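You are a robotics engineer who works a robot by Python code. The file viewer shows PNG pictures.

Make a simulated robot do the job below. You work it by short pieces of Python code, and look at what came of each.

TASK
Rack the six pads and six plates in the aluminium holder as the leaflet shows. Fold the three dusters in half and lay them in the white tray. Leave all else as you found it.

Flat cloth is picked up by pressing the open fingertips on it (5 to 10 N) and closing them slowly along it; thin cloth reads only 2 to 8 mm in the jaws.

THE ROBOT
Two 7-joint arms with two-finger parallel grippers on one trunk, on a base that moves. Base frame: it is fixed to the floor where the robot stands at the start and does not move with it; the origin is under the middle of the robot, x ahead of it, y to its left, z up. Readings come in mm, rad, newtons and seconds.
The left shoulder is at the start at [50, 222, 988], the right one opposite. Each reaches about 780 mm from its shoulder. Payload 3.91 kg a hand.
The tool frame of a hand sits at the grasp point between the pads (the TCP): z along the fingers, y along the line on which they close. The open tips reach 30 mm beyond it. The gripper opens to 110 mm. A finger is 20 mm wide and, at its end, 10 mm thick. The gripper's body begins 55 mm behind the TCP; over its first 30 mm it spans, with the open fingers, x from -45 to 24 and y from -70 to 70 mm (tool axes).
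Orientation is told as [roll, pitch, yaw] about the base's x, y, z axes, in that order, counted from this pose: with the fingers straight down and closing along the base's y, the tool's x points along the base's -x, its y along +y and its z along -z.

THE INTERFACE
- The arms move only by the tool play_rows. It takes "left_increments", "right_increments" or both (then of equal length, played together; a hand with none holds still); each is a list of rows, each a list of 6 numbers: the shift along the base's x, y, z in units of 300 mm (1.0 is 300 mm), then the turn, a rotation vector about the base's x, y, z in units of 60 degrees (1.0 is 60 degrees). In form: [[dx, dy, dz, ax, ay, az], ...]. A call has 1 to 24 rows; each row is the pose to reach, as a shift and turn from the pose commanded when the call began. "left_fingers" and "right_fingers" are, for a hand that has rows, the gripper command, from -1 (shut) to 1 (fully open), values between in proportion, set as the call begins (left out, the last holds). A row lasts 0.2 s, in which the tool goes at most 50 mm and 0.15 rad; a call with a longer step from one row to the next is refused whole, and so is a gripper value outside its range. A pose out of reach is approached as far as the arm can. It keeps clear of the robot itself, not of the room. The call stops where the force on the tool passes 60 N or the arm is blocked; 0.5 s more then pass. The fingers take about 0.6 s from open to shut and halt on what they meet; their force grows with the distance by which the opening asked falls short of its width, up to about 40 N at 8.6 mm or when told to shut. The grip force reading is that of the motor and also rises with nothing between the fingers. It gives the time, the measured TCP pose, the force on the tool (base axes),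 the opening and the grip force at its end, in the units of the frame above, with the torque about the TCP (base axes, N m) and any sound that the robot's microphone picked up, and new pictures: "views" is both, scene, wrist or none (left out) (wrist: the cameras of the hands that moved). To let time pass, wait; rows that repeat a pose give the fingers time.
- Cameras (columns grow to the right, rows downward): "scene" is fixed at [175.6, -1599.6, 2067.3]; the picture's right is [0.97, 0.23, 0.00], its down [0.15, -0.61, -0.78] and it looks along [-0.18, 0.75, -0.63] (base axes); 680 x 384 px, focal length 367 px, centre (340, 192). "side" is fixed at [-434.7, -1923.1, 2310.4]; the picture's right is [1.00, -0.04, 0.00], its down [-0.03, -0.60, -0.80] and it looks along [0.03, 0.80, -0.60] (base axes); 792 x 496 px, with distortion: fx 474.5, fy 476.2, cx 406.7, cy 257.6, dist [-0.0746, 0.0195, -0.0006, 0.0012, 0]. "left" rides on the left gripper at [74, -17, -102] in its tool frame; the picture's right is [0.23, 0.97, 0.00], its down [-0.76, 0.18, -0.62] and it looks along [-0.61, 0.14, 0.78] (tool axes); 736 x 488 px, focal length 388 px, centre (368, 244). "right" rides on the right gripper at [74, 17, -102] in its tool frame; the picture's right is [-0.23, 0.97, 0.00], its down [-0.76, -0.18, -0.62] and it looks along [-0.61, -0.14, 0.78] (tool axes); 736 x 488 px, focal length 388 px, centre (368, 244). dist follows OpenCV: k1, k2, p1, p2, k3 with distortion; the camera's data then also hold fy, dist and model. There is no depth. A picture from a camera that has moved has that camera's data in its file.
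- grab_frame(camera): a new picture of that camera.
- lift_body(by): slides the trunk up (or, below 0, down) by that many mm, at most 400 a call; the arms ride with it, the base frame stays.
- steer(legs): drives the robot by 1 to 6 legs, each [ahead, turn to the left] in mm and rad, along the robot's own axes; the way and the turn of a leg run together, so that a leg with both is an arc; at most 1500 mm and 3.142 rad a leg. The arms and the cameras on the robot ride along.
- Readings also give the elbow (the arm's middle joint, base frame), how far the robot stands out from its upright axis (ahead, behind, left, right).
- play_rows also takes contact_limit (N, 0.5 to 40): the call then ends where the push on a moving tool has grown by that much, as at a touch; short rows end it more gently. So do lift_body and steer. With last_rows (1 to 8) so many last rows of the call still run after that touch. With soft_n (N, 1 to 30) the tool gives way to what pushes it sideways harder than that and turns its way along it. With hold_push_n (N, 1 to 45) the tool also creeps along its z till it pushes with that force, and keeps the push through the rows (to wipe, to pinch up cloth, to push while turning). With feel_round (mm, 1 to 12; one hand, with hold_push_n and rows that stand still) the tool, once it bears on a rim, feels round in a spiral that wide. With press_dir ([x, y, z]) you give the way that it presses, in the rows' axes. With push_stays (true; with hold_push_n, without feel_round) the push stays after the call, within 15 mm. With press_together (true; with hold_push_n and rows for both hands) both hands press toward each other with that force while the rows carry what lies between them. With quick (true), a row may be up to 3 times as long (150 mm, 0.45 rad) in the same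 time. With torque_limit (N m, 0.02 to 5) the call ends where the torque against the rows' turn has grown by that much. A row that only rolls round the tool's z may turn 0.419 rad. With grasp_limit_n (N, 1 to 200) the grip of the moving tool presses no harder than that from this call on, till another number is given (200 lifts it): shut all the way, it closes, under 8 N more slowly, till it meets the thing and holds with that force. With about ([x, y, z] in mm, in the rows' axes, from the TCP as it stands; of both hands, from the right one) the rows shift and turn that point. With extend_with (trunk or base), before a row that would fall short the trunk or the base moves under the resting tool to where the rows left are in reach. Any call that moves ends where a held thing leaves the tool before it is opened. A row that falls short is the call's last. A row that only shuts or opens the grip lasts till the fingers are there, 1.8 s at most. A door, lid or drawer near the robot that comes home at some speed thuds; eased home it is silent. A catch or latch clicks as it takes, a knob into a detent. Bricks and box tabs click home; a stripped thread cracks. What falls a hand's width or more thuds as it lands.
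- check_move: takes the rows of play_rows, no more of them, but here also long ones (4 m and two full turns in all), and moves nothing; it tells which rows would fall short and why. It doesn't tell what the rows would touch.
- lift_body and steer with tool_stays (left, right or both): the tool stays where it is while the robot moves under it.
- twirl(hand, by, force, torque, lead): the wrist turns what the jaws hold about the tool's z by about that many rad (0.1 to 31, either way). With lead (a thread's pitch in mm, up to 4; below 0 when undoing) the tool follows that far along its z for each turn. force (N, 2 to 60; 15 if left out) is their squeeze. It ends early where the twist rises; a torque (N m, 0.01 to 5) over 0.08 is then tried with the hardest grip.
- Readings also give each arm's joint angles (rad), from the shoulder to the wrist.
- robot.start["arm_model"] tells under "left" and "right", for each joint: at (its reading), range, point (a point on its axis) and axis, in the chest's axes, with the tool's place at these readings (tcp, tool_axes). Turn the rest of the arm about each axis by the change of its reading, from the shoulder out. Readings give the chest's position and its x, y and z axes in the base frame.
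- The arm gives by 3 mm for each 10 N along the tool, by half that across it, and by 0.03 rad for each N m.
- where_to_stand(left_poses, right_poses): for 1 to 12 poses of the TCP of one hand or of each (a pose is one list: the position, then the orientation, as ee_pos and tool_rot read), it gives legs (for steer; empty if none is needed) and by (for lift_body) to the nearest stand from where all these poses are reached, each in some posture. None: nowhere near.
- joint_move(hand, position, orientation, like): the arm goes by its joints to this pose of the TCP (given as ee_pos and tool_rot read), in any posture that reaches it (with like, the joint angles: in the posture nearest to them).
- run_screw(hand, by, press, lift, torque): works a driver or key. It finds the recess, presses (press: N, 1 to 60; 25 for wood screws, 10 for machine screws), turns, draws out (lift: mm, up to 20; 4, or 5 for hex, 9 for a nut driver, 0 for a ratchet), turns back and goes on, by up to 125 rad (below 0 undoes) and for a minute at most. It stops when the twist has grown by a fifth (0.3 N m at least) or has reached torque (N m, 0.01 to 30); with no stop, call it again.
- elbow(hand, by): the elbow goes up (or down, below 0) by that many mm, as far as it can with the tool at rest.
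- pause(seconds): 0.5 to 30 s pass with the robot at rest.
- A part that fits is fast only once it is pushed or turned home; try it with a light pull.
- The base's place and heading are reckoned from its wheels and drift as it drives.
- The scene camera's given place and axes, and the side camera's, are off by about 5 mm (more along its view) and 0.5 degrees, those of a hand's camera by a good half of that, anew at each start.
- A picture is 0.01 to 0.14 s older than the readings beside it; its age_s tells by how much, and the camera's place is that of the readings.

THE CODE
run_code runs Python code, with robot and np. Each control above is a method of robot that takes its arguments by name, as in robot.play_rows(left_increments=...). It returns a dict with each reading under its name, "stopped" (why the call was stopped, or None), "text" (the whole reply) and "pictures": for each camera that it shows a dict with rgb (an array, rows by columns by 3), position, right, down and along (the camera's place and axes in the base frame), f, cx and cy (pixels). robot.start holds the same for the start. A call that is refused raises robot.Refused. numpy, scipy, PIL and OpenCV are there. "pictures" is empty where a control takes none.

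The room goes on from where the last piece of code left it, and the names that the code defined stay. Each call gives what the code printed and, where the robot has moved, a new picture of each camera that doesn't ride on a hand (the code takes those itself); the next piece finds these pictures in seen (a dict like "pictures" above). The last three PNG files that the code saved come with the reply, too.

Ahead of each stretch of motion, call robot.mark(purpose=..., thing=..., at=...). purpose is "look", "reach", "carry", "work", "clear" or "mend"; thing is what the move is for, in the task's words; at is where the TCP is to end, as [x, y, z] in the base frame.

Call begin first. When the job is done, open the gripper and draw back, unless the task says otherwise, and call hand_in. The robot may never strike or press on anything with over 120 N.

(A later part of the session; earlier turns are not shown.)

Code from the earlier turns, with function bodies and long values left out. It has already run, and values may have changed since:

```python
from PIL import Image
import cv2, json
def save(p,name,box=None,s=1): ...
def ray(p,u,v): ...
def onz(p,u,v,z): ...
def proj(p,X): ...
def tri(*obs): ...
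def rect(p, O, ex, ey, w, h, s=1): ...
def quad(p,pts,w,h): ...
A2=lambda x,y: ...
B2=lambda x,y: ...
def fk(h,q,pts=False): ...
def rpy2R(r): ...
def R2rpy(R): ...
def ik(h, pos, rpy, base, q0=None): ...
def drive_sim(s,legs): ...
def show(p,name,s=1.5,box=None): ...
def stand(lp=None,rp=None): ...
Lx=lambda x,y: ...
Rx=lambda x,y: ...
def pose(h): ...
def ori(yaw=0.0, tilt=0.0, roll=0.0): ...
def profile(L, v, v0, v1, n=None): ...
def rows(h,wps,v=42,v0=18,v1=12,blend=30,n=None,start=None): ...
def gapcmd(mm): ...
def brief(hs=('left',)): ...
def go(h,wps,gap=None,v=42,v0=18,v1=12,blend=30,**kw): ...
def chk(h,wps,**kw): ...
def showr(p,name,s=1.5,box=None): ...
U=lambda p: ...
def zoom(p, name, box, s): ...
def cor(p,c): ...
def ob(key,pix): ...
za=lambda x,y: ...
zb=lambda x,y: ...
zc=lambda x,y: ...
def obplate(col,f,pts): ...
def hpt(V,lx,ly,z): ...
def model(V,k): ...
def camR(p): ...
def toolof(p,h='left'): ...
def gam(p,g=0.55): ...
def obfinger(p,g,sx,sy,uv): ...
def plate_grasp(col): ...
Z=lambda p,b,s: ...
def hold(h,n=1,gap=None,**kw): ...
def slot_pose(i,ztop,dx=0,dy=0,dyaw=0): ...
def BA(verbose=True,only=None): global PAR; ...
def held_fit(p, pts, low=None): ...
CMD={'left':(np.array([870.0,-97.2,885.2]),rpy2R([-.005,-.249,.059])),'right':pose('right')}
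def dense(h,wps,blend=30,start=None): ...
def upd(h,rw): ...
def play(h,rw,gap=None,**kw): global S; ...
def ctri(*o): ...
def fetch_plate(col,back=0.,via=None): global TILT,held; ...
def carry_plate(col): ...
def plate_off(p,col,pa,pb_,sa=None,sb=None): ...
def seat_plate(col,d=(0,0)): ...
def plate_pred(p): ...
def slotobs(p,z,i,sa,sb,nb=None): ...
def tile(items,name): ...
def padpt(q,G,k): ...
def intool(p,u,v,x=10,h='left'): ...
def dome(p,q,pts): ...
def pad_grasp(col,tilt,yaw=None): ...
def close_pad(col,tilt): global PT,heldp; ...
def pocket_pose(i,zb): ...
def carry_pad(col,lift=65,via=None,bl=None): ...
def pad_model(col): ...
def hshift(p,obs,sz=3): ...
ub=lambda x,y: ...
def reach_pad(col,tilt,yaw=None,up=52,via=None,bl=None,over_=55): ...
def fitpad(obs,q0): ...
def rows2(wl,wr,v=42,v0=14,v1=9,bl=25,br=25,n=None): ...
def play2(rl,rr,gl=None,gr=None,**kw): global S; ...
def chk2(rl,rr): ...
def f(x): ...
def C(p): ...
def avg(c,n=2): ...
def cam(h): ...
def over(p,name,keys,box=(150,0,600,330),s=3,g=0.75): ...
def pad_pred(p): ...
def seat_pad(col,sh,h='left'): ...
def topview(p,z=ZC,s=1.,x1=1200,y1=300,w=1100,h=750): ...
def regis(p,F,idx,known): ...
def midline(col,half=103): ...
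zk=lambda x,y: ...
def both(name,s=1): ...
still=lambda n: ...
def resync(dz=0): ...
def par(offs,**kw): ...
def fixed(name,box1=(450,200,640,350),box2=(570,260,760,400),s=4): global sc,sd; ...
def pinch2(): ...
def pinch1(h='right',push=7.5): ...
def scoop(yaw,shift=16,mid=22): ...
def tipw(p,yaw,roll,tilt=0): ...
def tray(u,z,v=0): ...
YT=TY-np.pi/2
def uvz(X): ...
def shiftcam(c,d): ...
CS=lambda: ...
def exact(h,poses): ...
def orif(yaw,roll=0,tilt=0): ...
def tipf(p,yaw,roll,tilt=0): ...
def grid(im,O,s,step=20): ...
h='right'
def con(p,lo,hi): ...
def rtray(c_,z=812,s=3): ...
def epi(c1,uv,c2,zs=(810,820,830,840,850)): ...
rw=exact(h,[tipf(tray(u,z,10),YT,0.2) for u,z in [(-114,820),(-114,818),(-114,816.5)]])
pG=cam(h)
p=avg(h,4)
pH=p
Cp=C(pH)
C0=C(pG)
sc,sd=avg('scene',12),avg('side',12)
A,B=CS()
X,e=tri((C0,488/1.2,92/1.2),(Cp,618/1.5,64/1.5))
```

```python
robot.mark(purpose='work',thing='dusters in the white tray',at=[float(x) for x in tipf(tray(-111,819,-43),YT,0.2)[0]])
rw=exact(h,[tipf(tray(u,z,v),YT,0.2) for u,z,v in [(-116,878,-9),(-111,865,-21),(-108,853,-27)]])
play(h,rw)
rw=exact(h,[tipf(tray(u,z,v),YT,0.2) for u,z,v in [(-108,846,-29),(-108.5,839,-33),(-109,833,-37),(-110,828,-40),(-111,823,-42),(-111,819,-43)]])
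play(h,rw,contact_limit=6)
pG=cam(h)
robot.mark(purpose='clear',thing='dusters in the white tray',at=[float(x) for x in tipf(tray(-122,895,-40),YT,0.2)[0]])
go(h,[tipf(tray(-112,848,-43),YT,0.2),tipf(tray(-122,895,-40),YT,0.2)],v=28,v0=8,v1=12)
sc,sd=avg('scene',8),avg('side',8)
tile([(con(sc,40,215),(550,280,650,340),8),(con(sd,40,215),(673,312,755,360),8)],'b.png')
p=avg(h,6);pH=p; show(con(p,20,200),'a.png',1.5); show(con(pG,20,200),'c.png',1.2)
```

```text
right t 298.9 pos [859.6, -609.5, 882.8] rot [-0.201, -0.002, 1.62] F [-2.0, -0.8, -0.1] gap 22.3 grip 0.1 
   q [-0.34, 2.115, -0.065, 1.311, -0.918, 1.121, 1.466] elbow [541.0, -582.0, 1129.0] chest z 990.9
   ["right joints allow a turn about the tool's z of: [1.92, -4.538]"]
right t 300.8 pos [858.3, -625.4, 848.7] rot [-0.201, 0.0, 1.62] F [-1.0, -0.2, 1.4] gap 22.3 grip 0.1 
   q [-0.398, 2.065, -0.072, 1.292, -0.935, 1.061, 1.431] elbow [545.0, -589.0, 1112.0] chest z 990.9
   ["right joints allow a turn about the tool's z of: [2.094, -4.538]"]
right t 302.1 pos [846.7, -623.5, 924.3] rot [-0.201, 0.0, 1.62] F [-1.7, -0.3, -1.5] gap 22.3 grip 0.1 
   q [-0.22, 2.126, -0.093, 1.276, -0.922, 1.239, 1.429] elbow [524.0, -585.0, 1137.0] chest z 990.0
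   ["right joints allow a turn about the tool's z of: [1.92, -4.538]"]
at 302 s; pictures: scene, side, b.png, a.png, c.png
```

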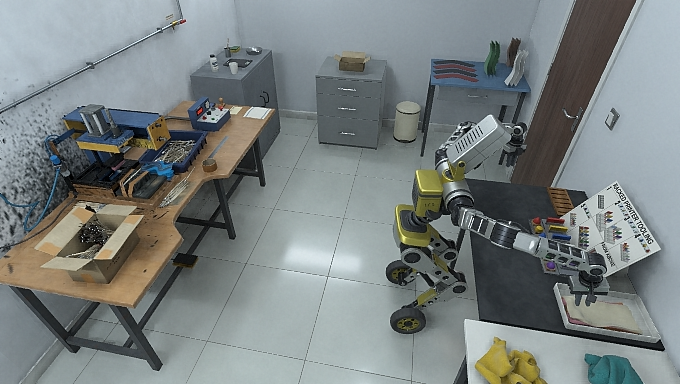

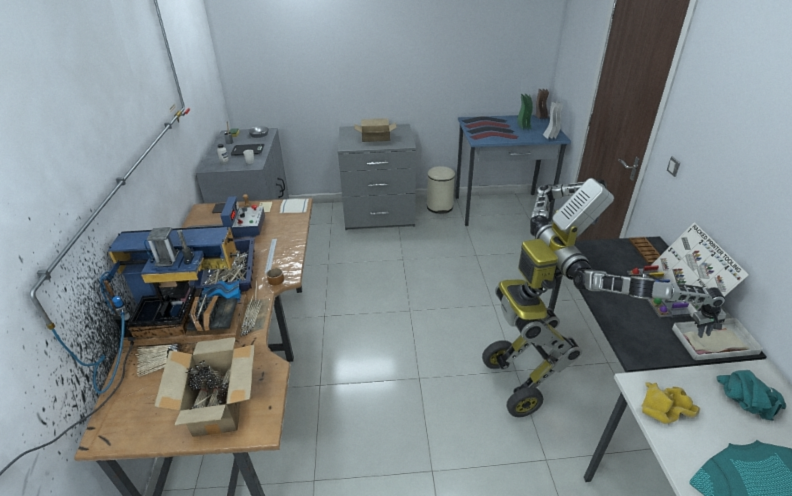

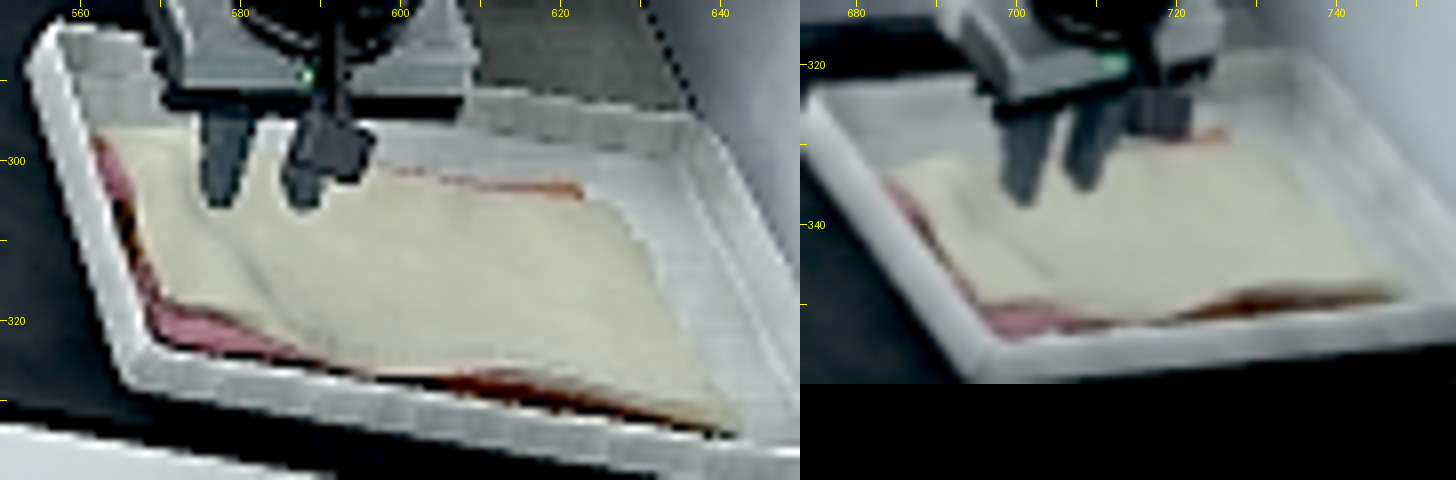

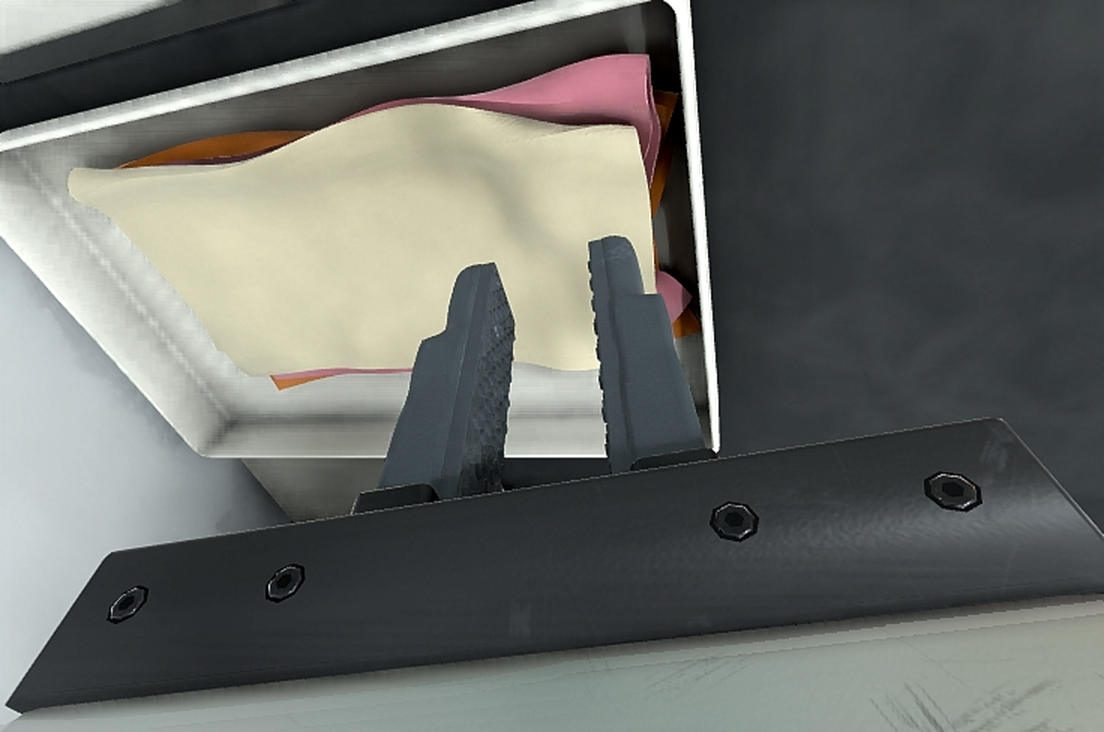

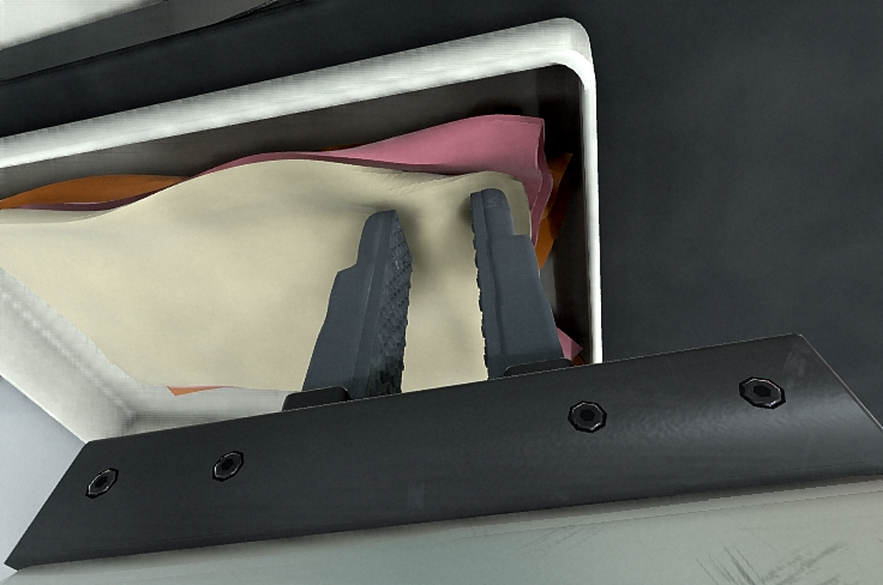

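```python
show(con(pH,100,200),'c.png',7,(30,90,230,280))
CMD['left']=pose('left')
wr=[(np.array([790,-600,965.]),orif(YT+0.15,0.25)),(np.array([660,-520,985.]),orif(-1.0,0.3))]
rr=rows('right',wr,40,16,10,30)
pl,Rl=CMD['left']
rl=rows('left',[(pl+[-55,0,40],Rl)],n=len(rr))
t=robot.check_move(right_increments=rr,left_increments=rl)['text'];print(len(rr),len(rl),t[:300])
if t.startswith('every') and len(rl)==len(rr):
    robot.mark(purpose='clear',thing='dusters in the white tray',at=[660,-520,985])
    S=robot.play_rows(right_increments=rr,left_increments=rl,right_fingers=1,left_fingers=1)
    print(S['text'][:900])
    sc,sd=avg('scene',10),avg('side',10)
    tile([(sc,(490,170,680,360),4),(sd,(600,210,790,400),4)],'a.png')
    A,B=CS()
    Image.fromarray(np.vstack([rtray(con(A,40,215),815),rtray(con(B,40,215),815)])).save('b.png')
```

```text
9 9 every row is in reach
t: 304.4
left_ee_pos: [634.9, 240.8, 970.0]
left_tool_rot: [0.0, -0.103, -0.998]
left_ft_force: [0.7, -2.6, -0.7]
left_torque: [0.19, 0.13, 0.05]
left_finger_gap: 109.9
left_finger_force: 0.1
left_joint angles: [1.792, 1.159, -1.26, 1.848, 1.866, -1.941, -0.431]
left_elbow: [396.0, 374.0, 1026.0]
right_ee_pos: [660.2, -520.2, 984.5]
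right_tool_rot: [-0.3, 0.002, 2.14]
right_ft_force: [1.5, -0.7, -0.8]
right_torque: [0.18, 0.08, 0.08]
right_finger_gap: 109.9
right_finger_force: 0.1
right_joint angles: [0.859, 2.337, -0.618, 2.079, -0.866, 1.37, 1.208]
right_elbow: [330.0, -595.0, 1131.0]
left joints allow a turn about the tool's z of: [2.443, -3.491]
right joints allow a turn about the tool's z of: [1.92, -4.538]
trunk travel left (down, up): [-232.0, 250.0]
robot x, y, heading: [325.1, -142.9, 0.213]
stands out: [460.0, 290.0, 550.0, 550.0]
chest position: [322.0, -141.3, 989.9]
chest ax
at 304 s; pictures: scene, side, c.png, a.png, b.png
```

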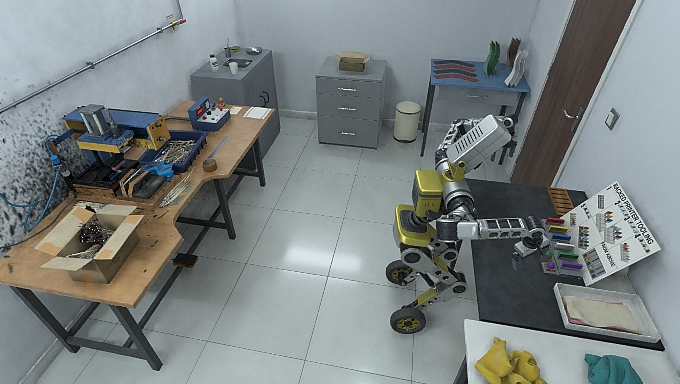

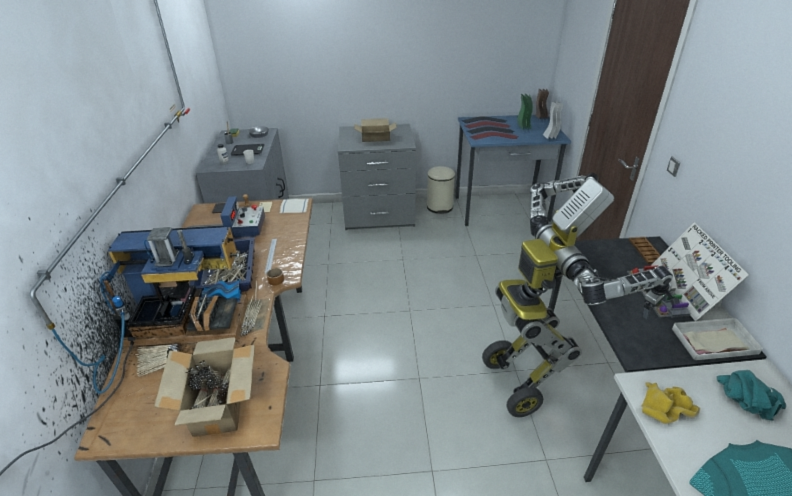

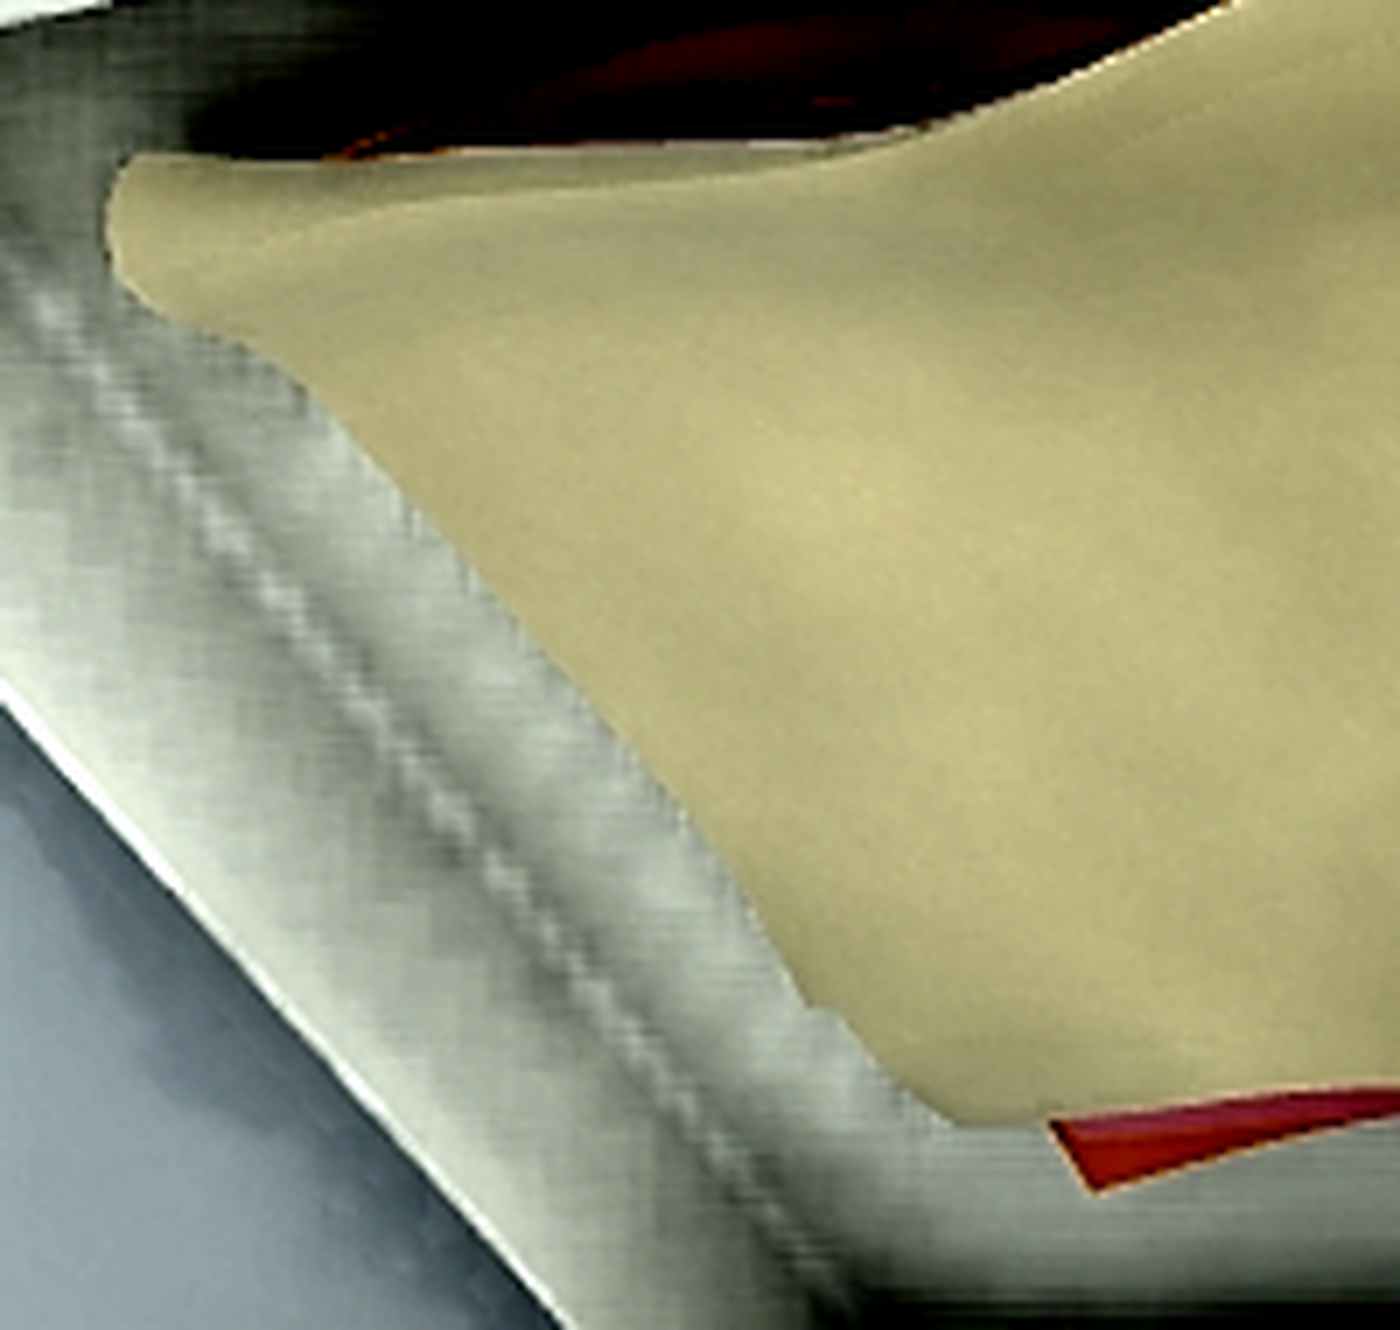

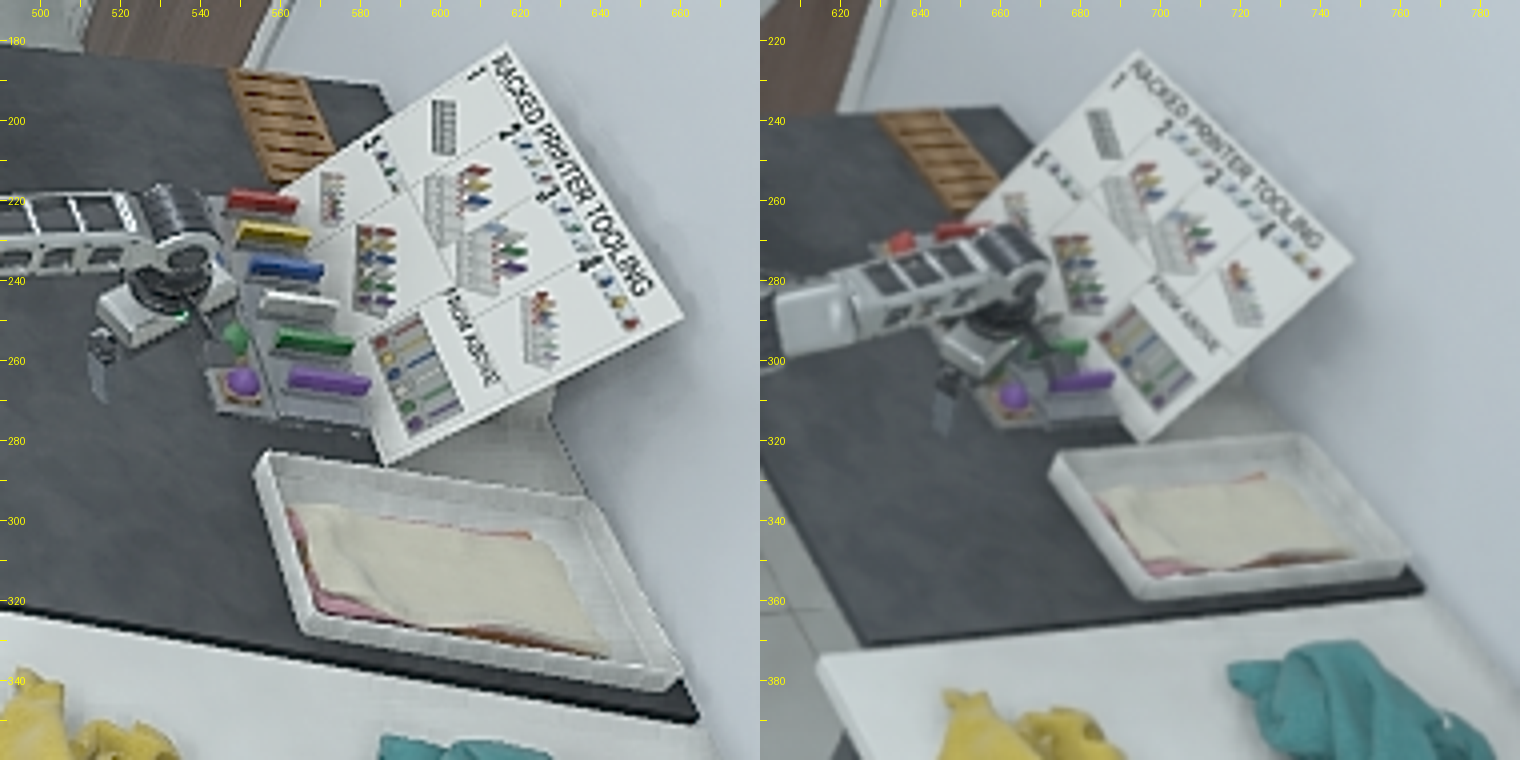

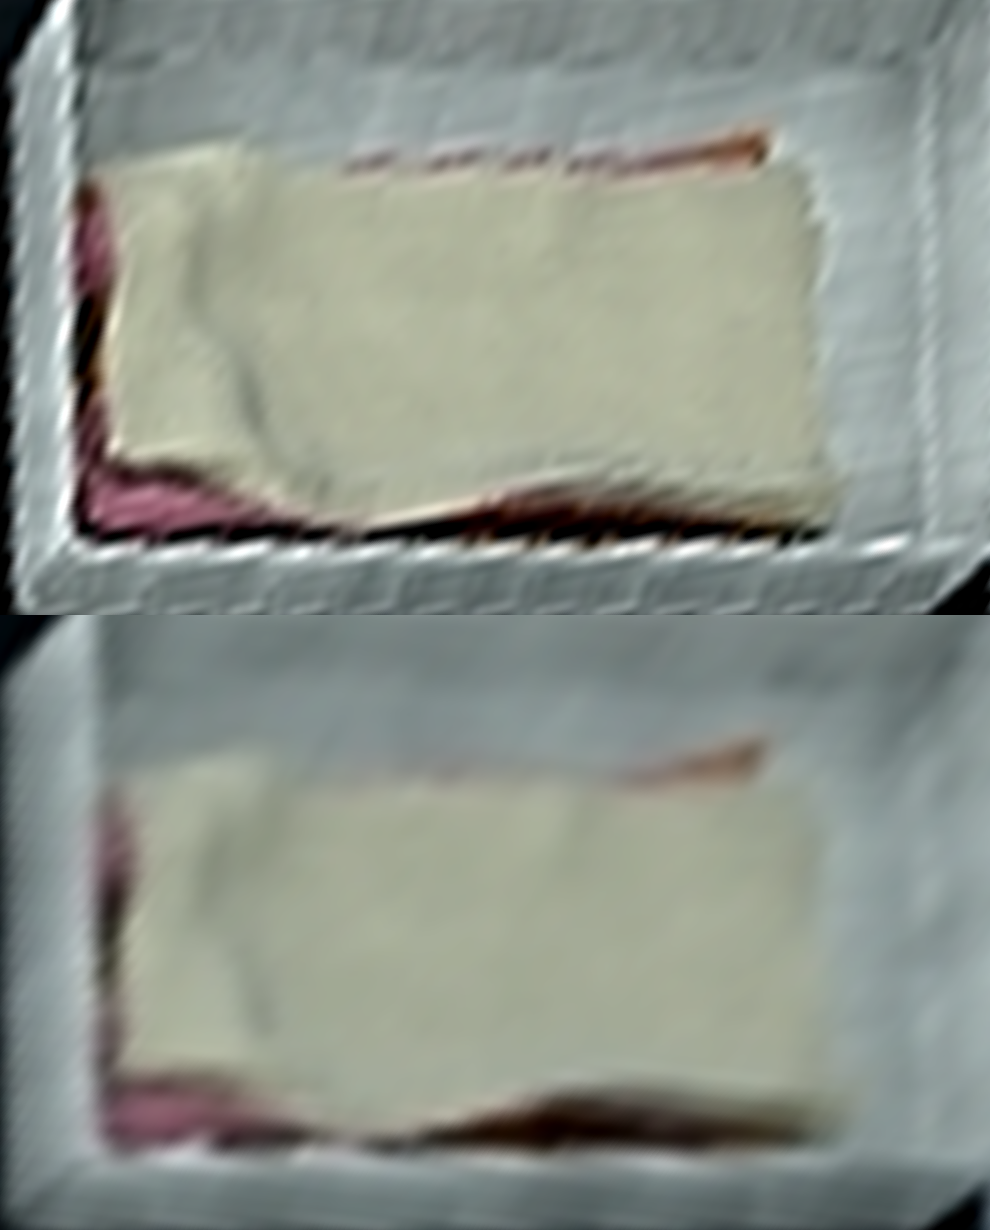

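```python
a_,b_=avg('left',3),avg('right',3)
Image.fromarray(np.hstack([gam(a_,0.8)['rgb'],gam(b_,0.8)['rgb']])).save('a.png')
s0=robot.start['pictures']['scene']['rgb'];s1=sc['rgb']
d=np.abs(cv2.GaussianBlur(s0,(3,3),0).astype(float)-cv2.GaussianBlur(s1,(3,3),0)).max(2)
top=np.hstack([s0,s1]);bot=np.hstack([np.repeat(np.clip(d*4,0,255)[...,None],3,2).astype(np.uint8),np.zeros_like(s0)])
Image.fromarray(np.vstack([top,bot])).save('b.png')
```

```text
at 304 s; pictures: a.png, b.png
```

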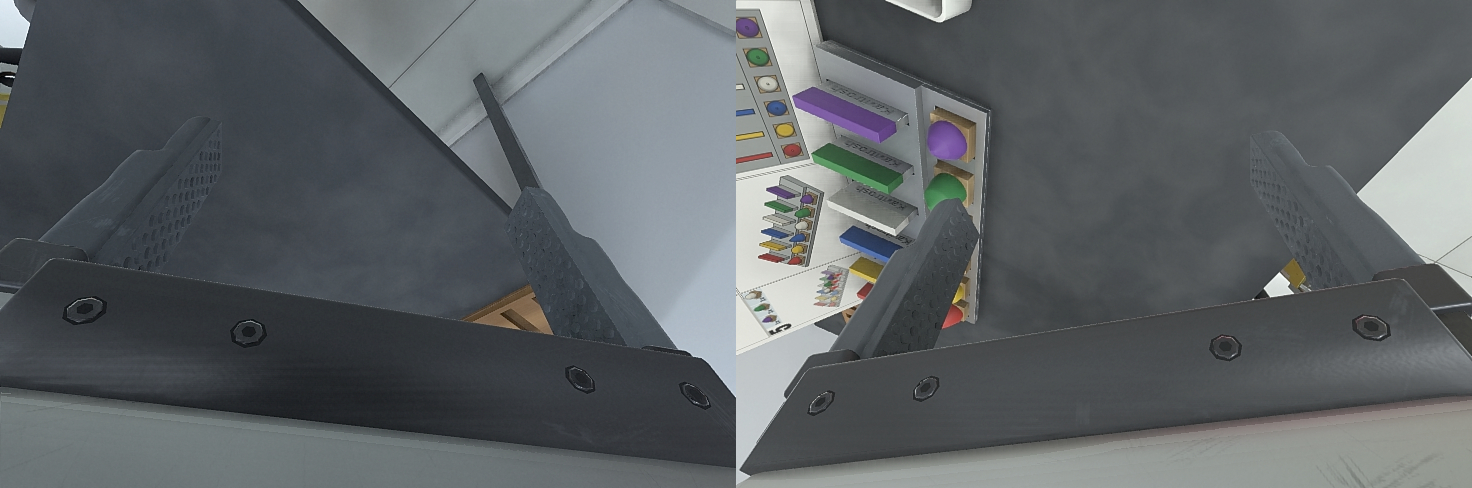

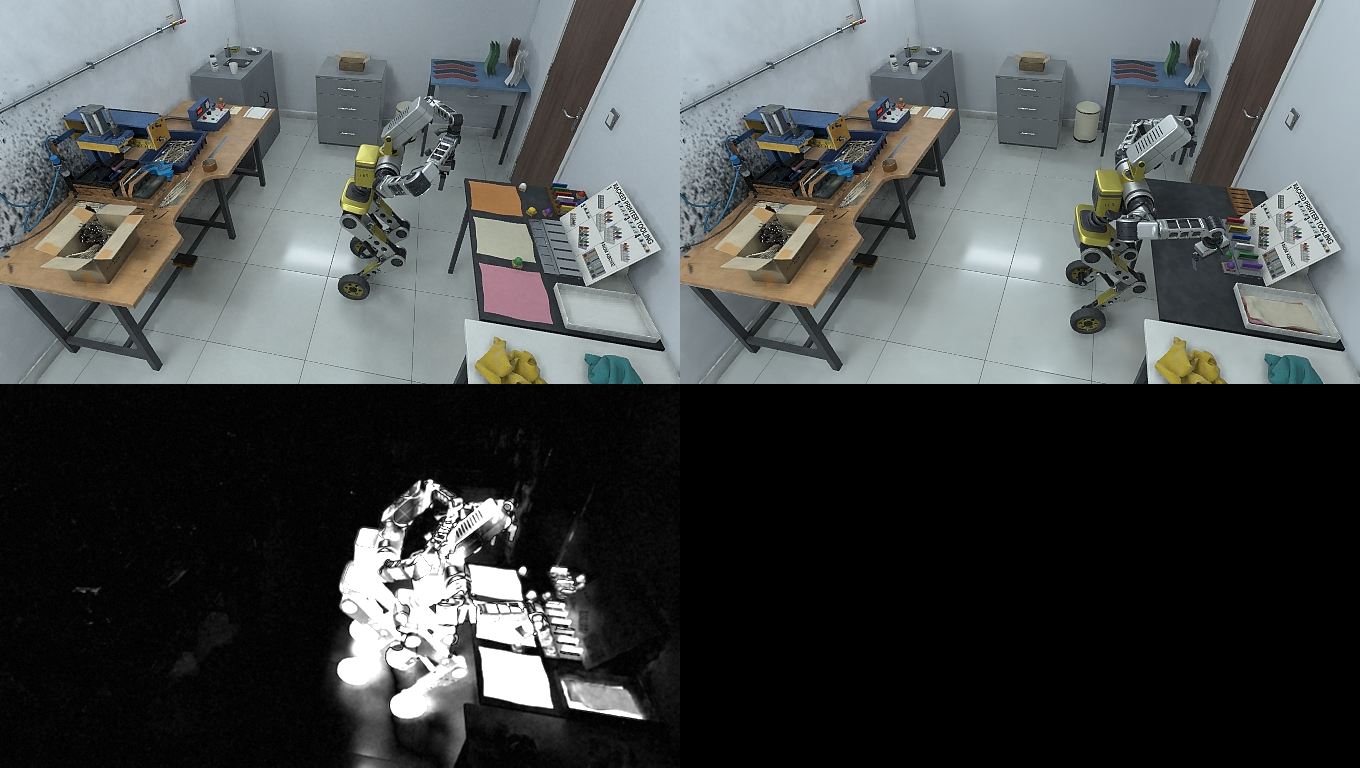

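Request:
hand_in()

```text
Handed in.
```

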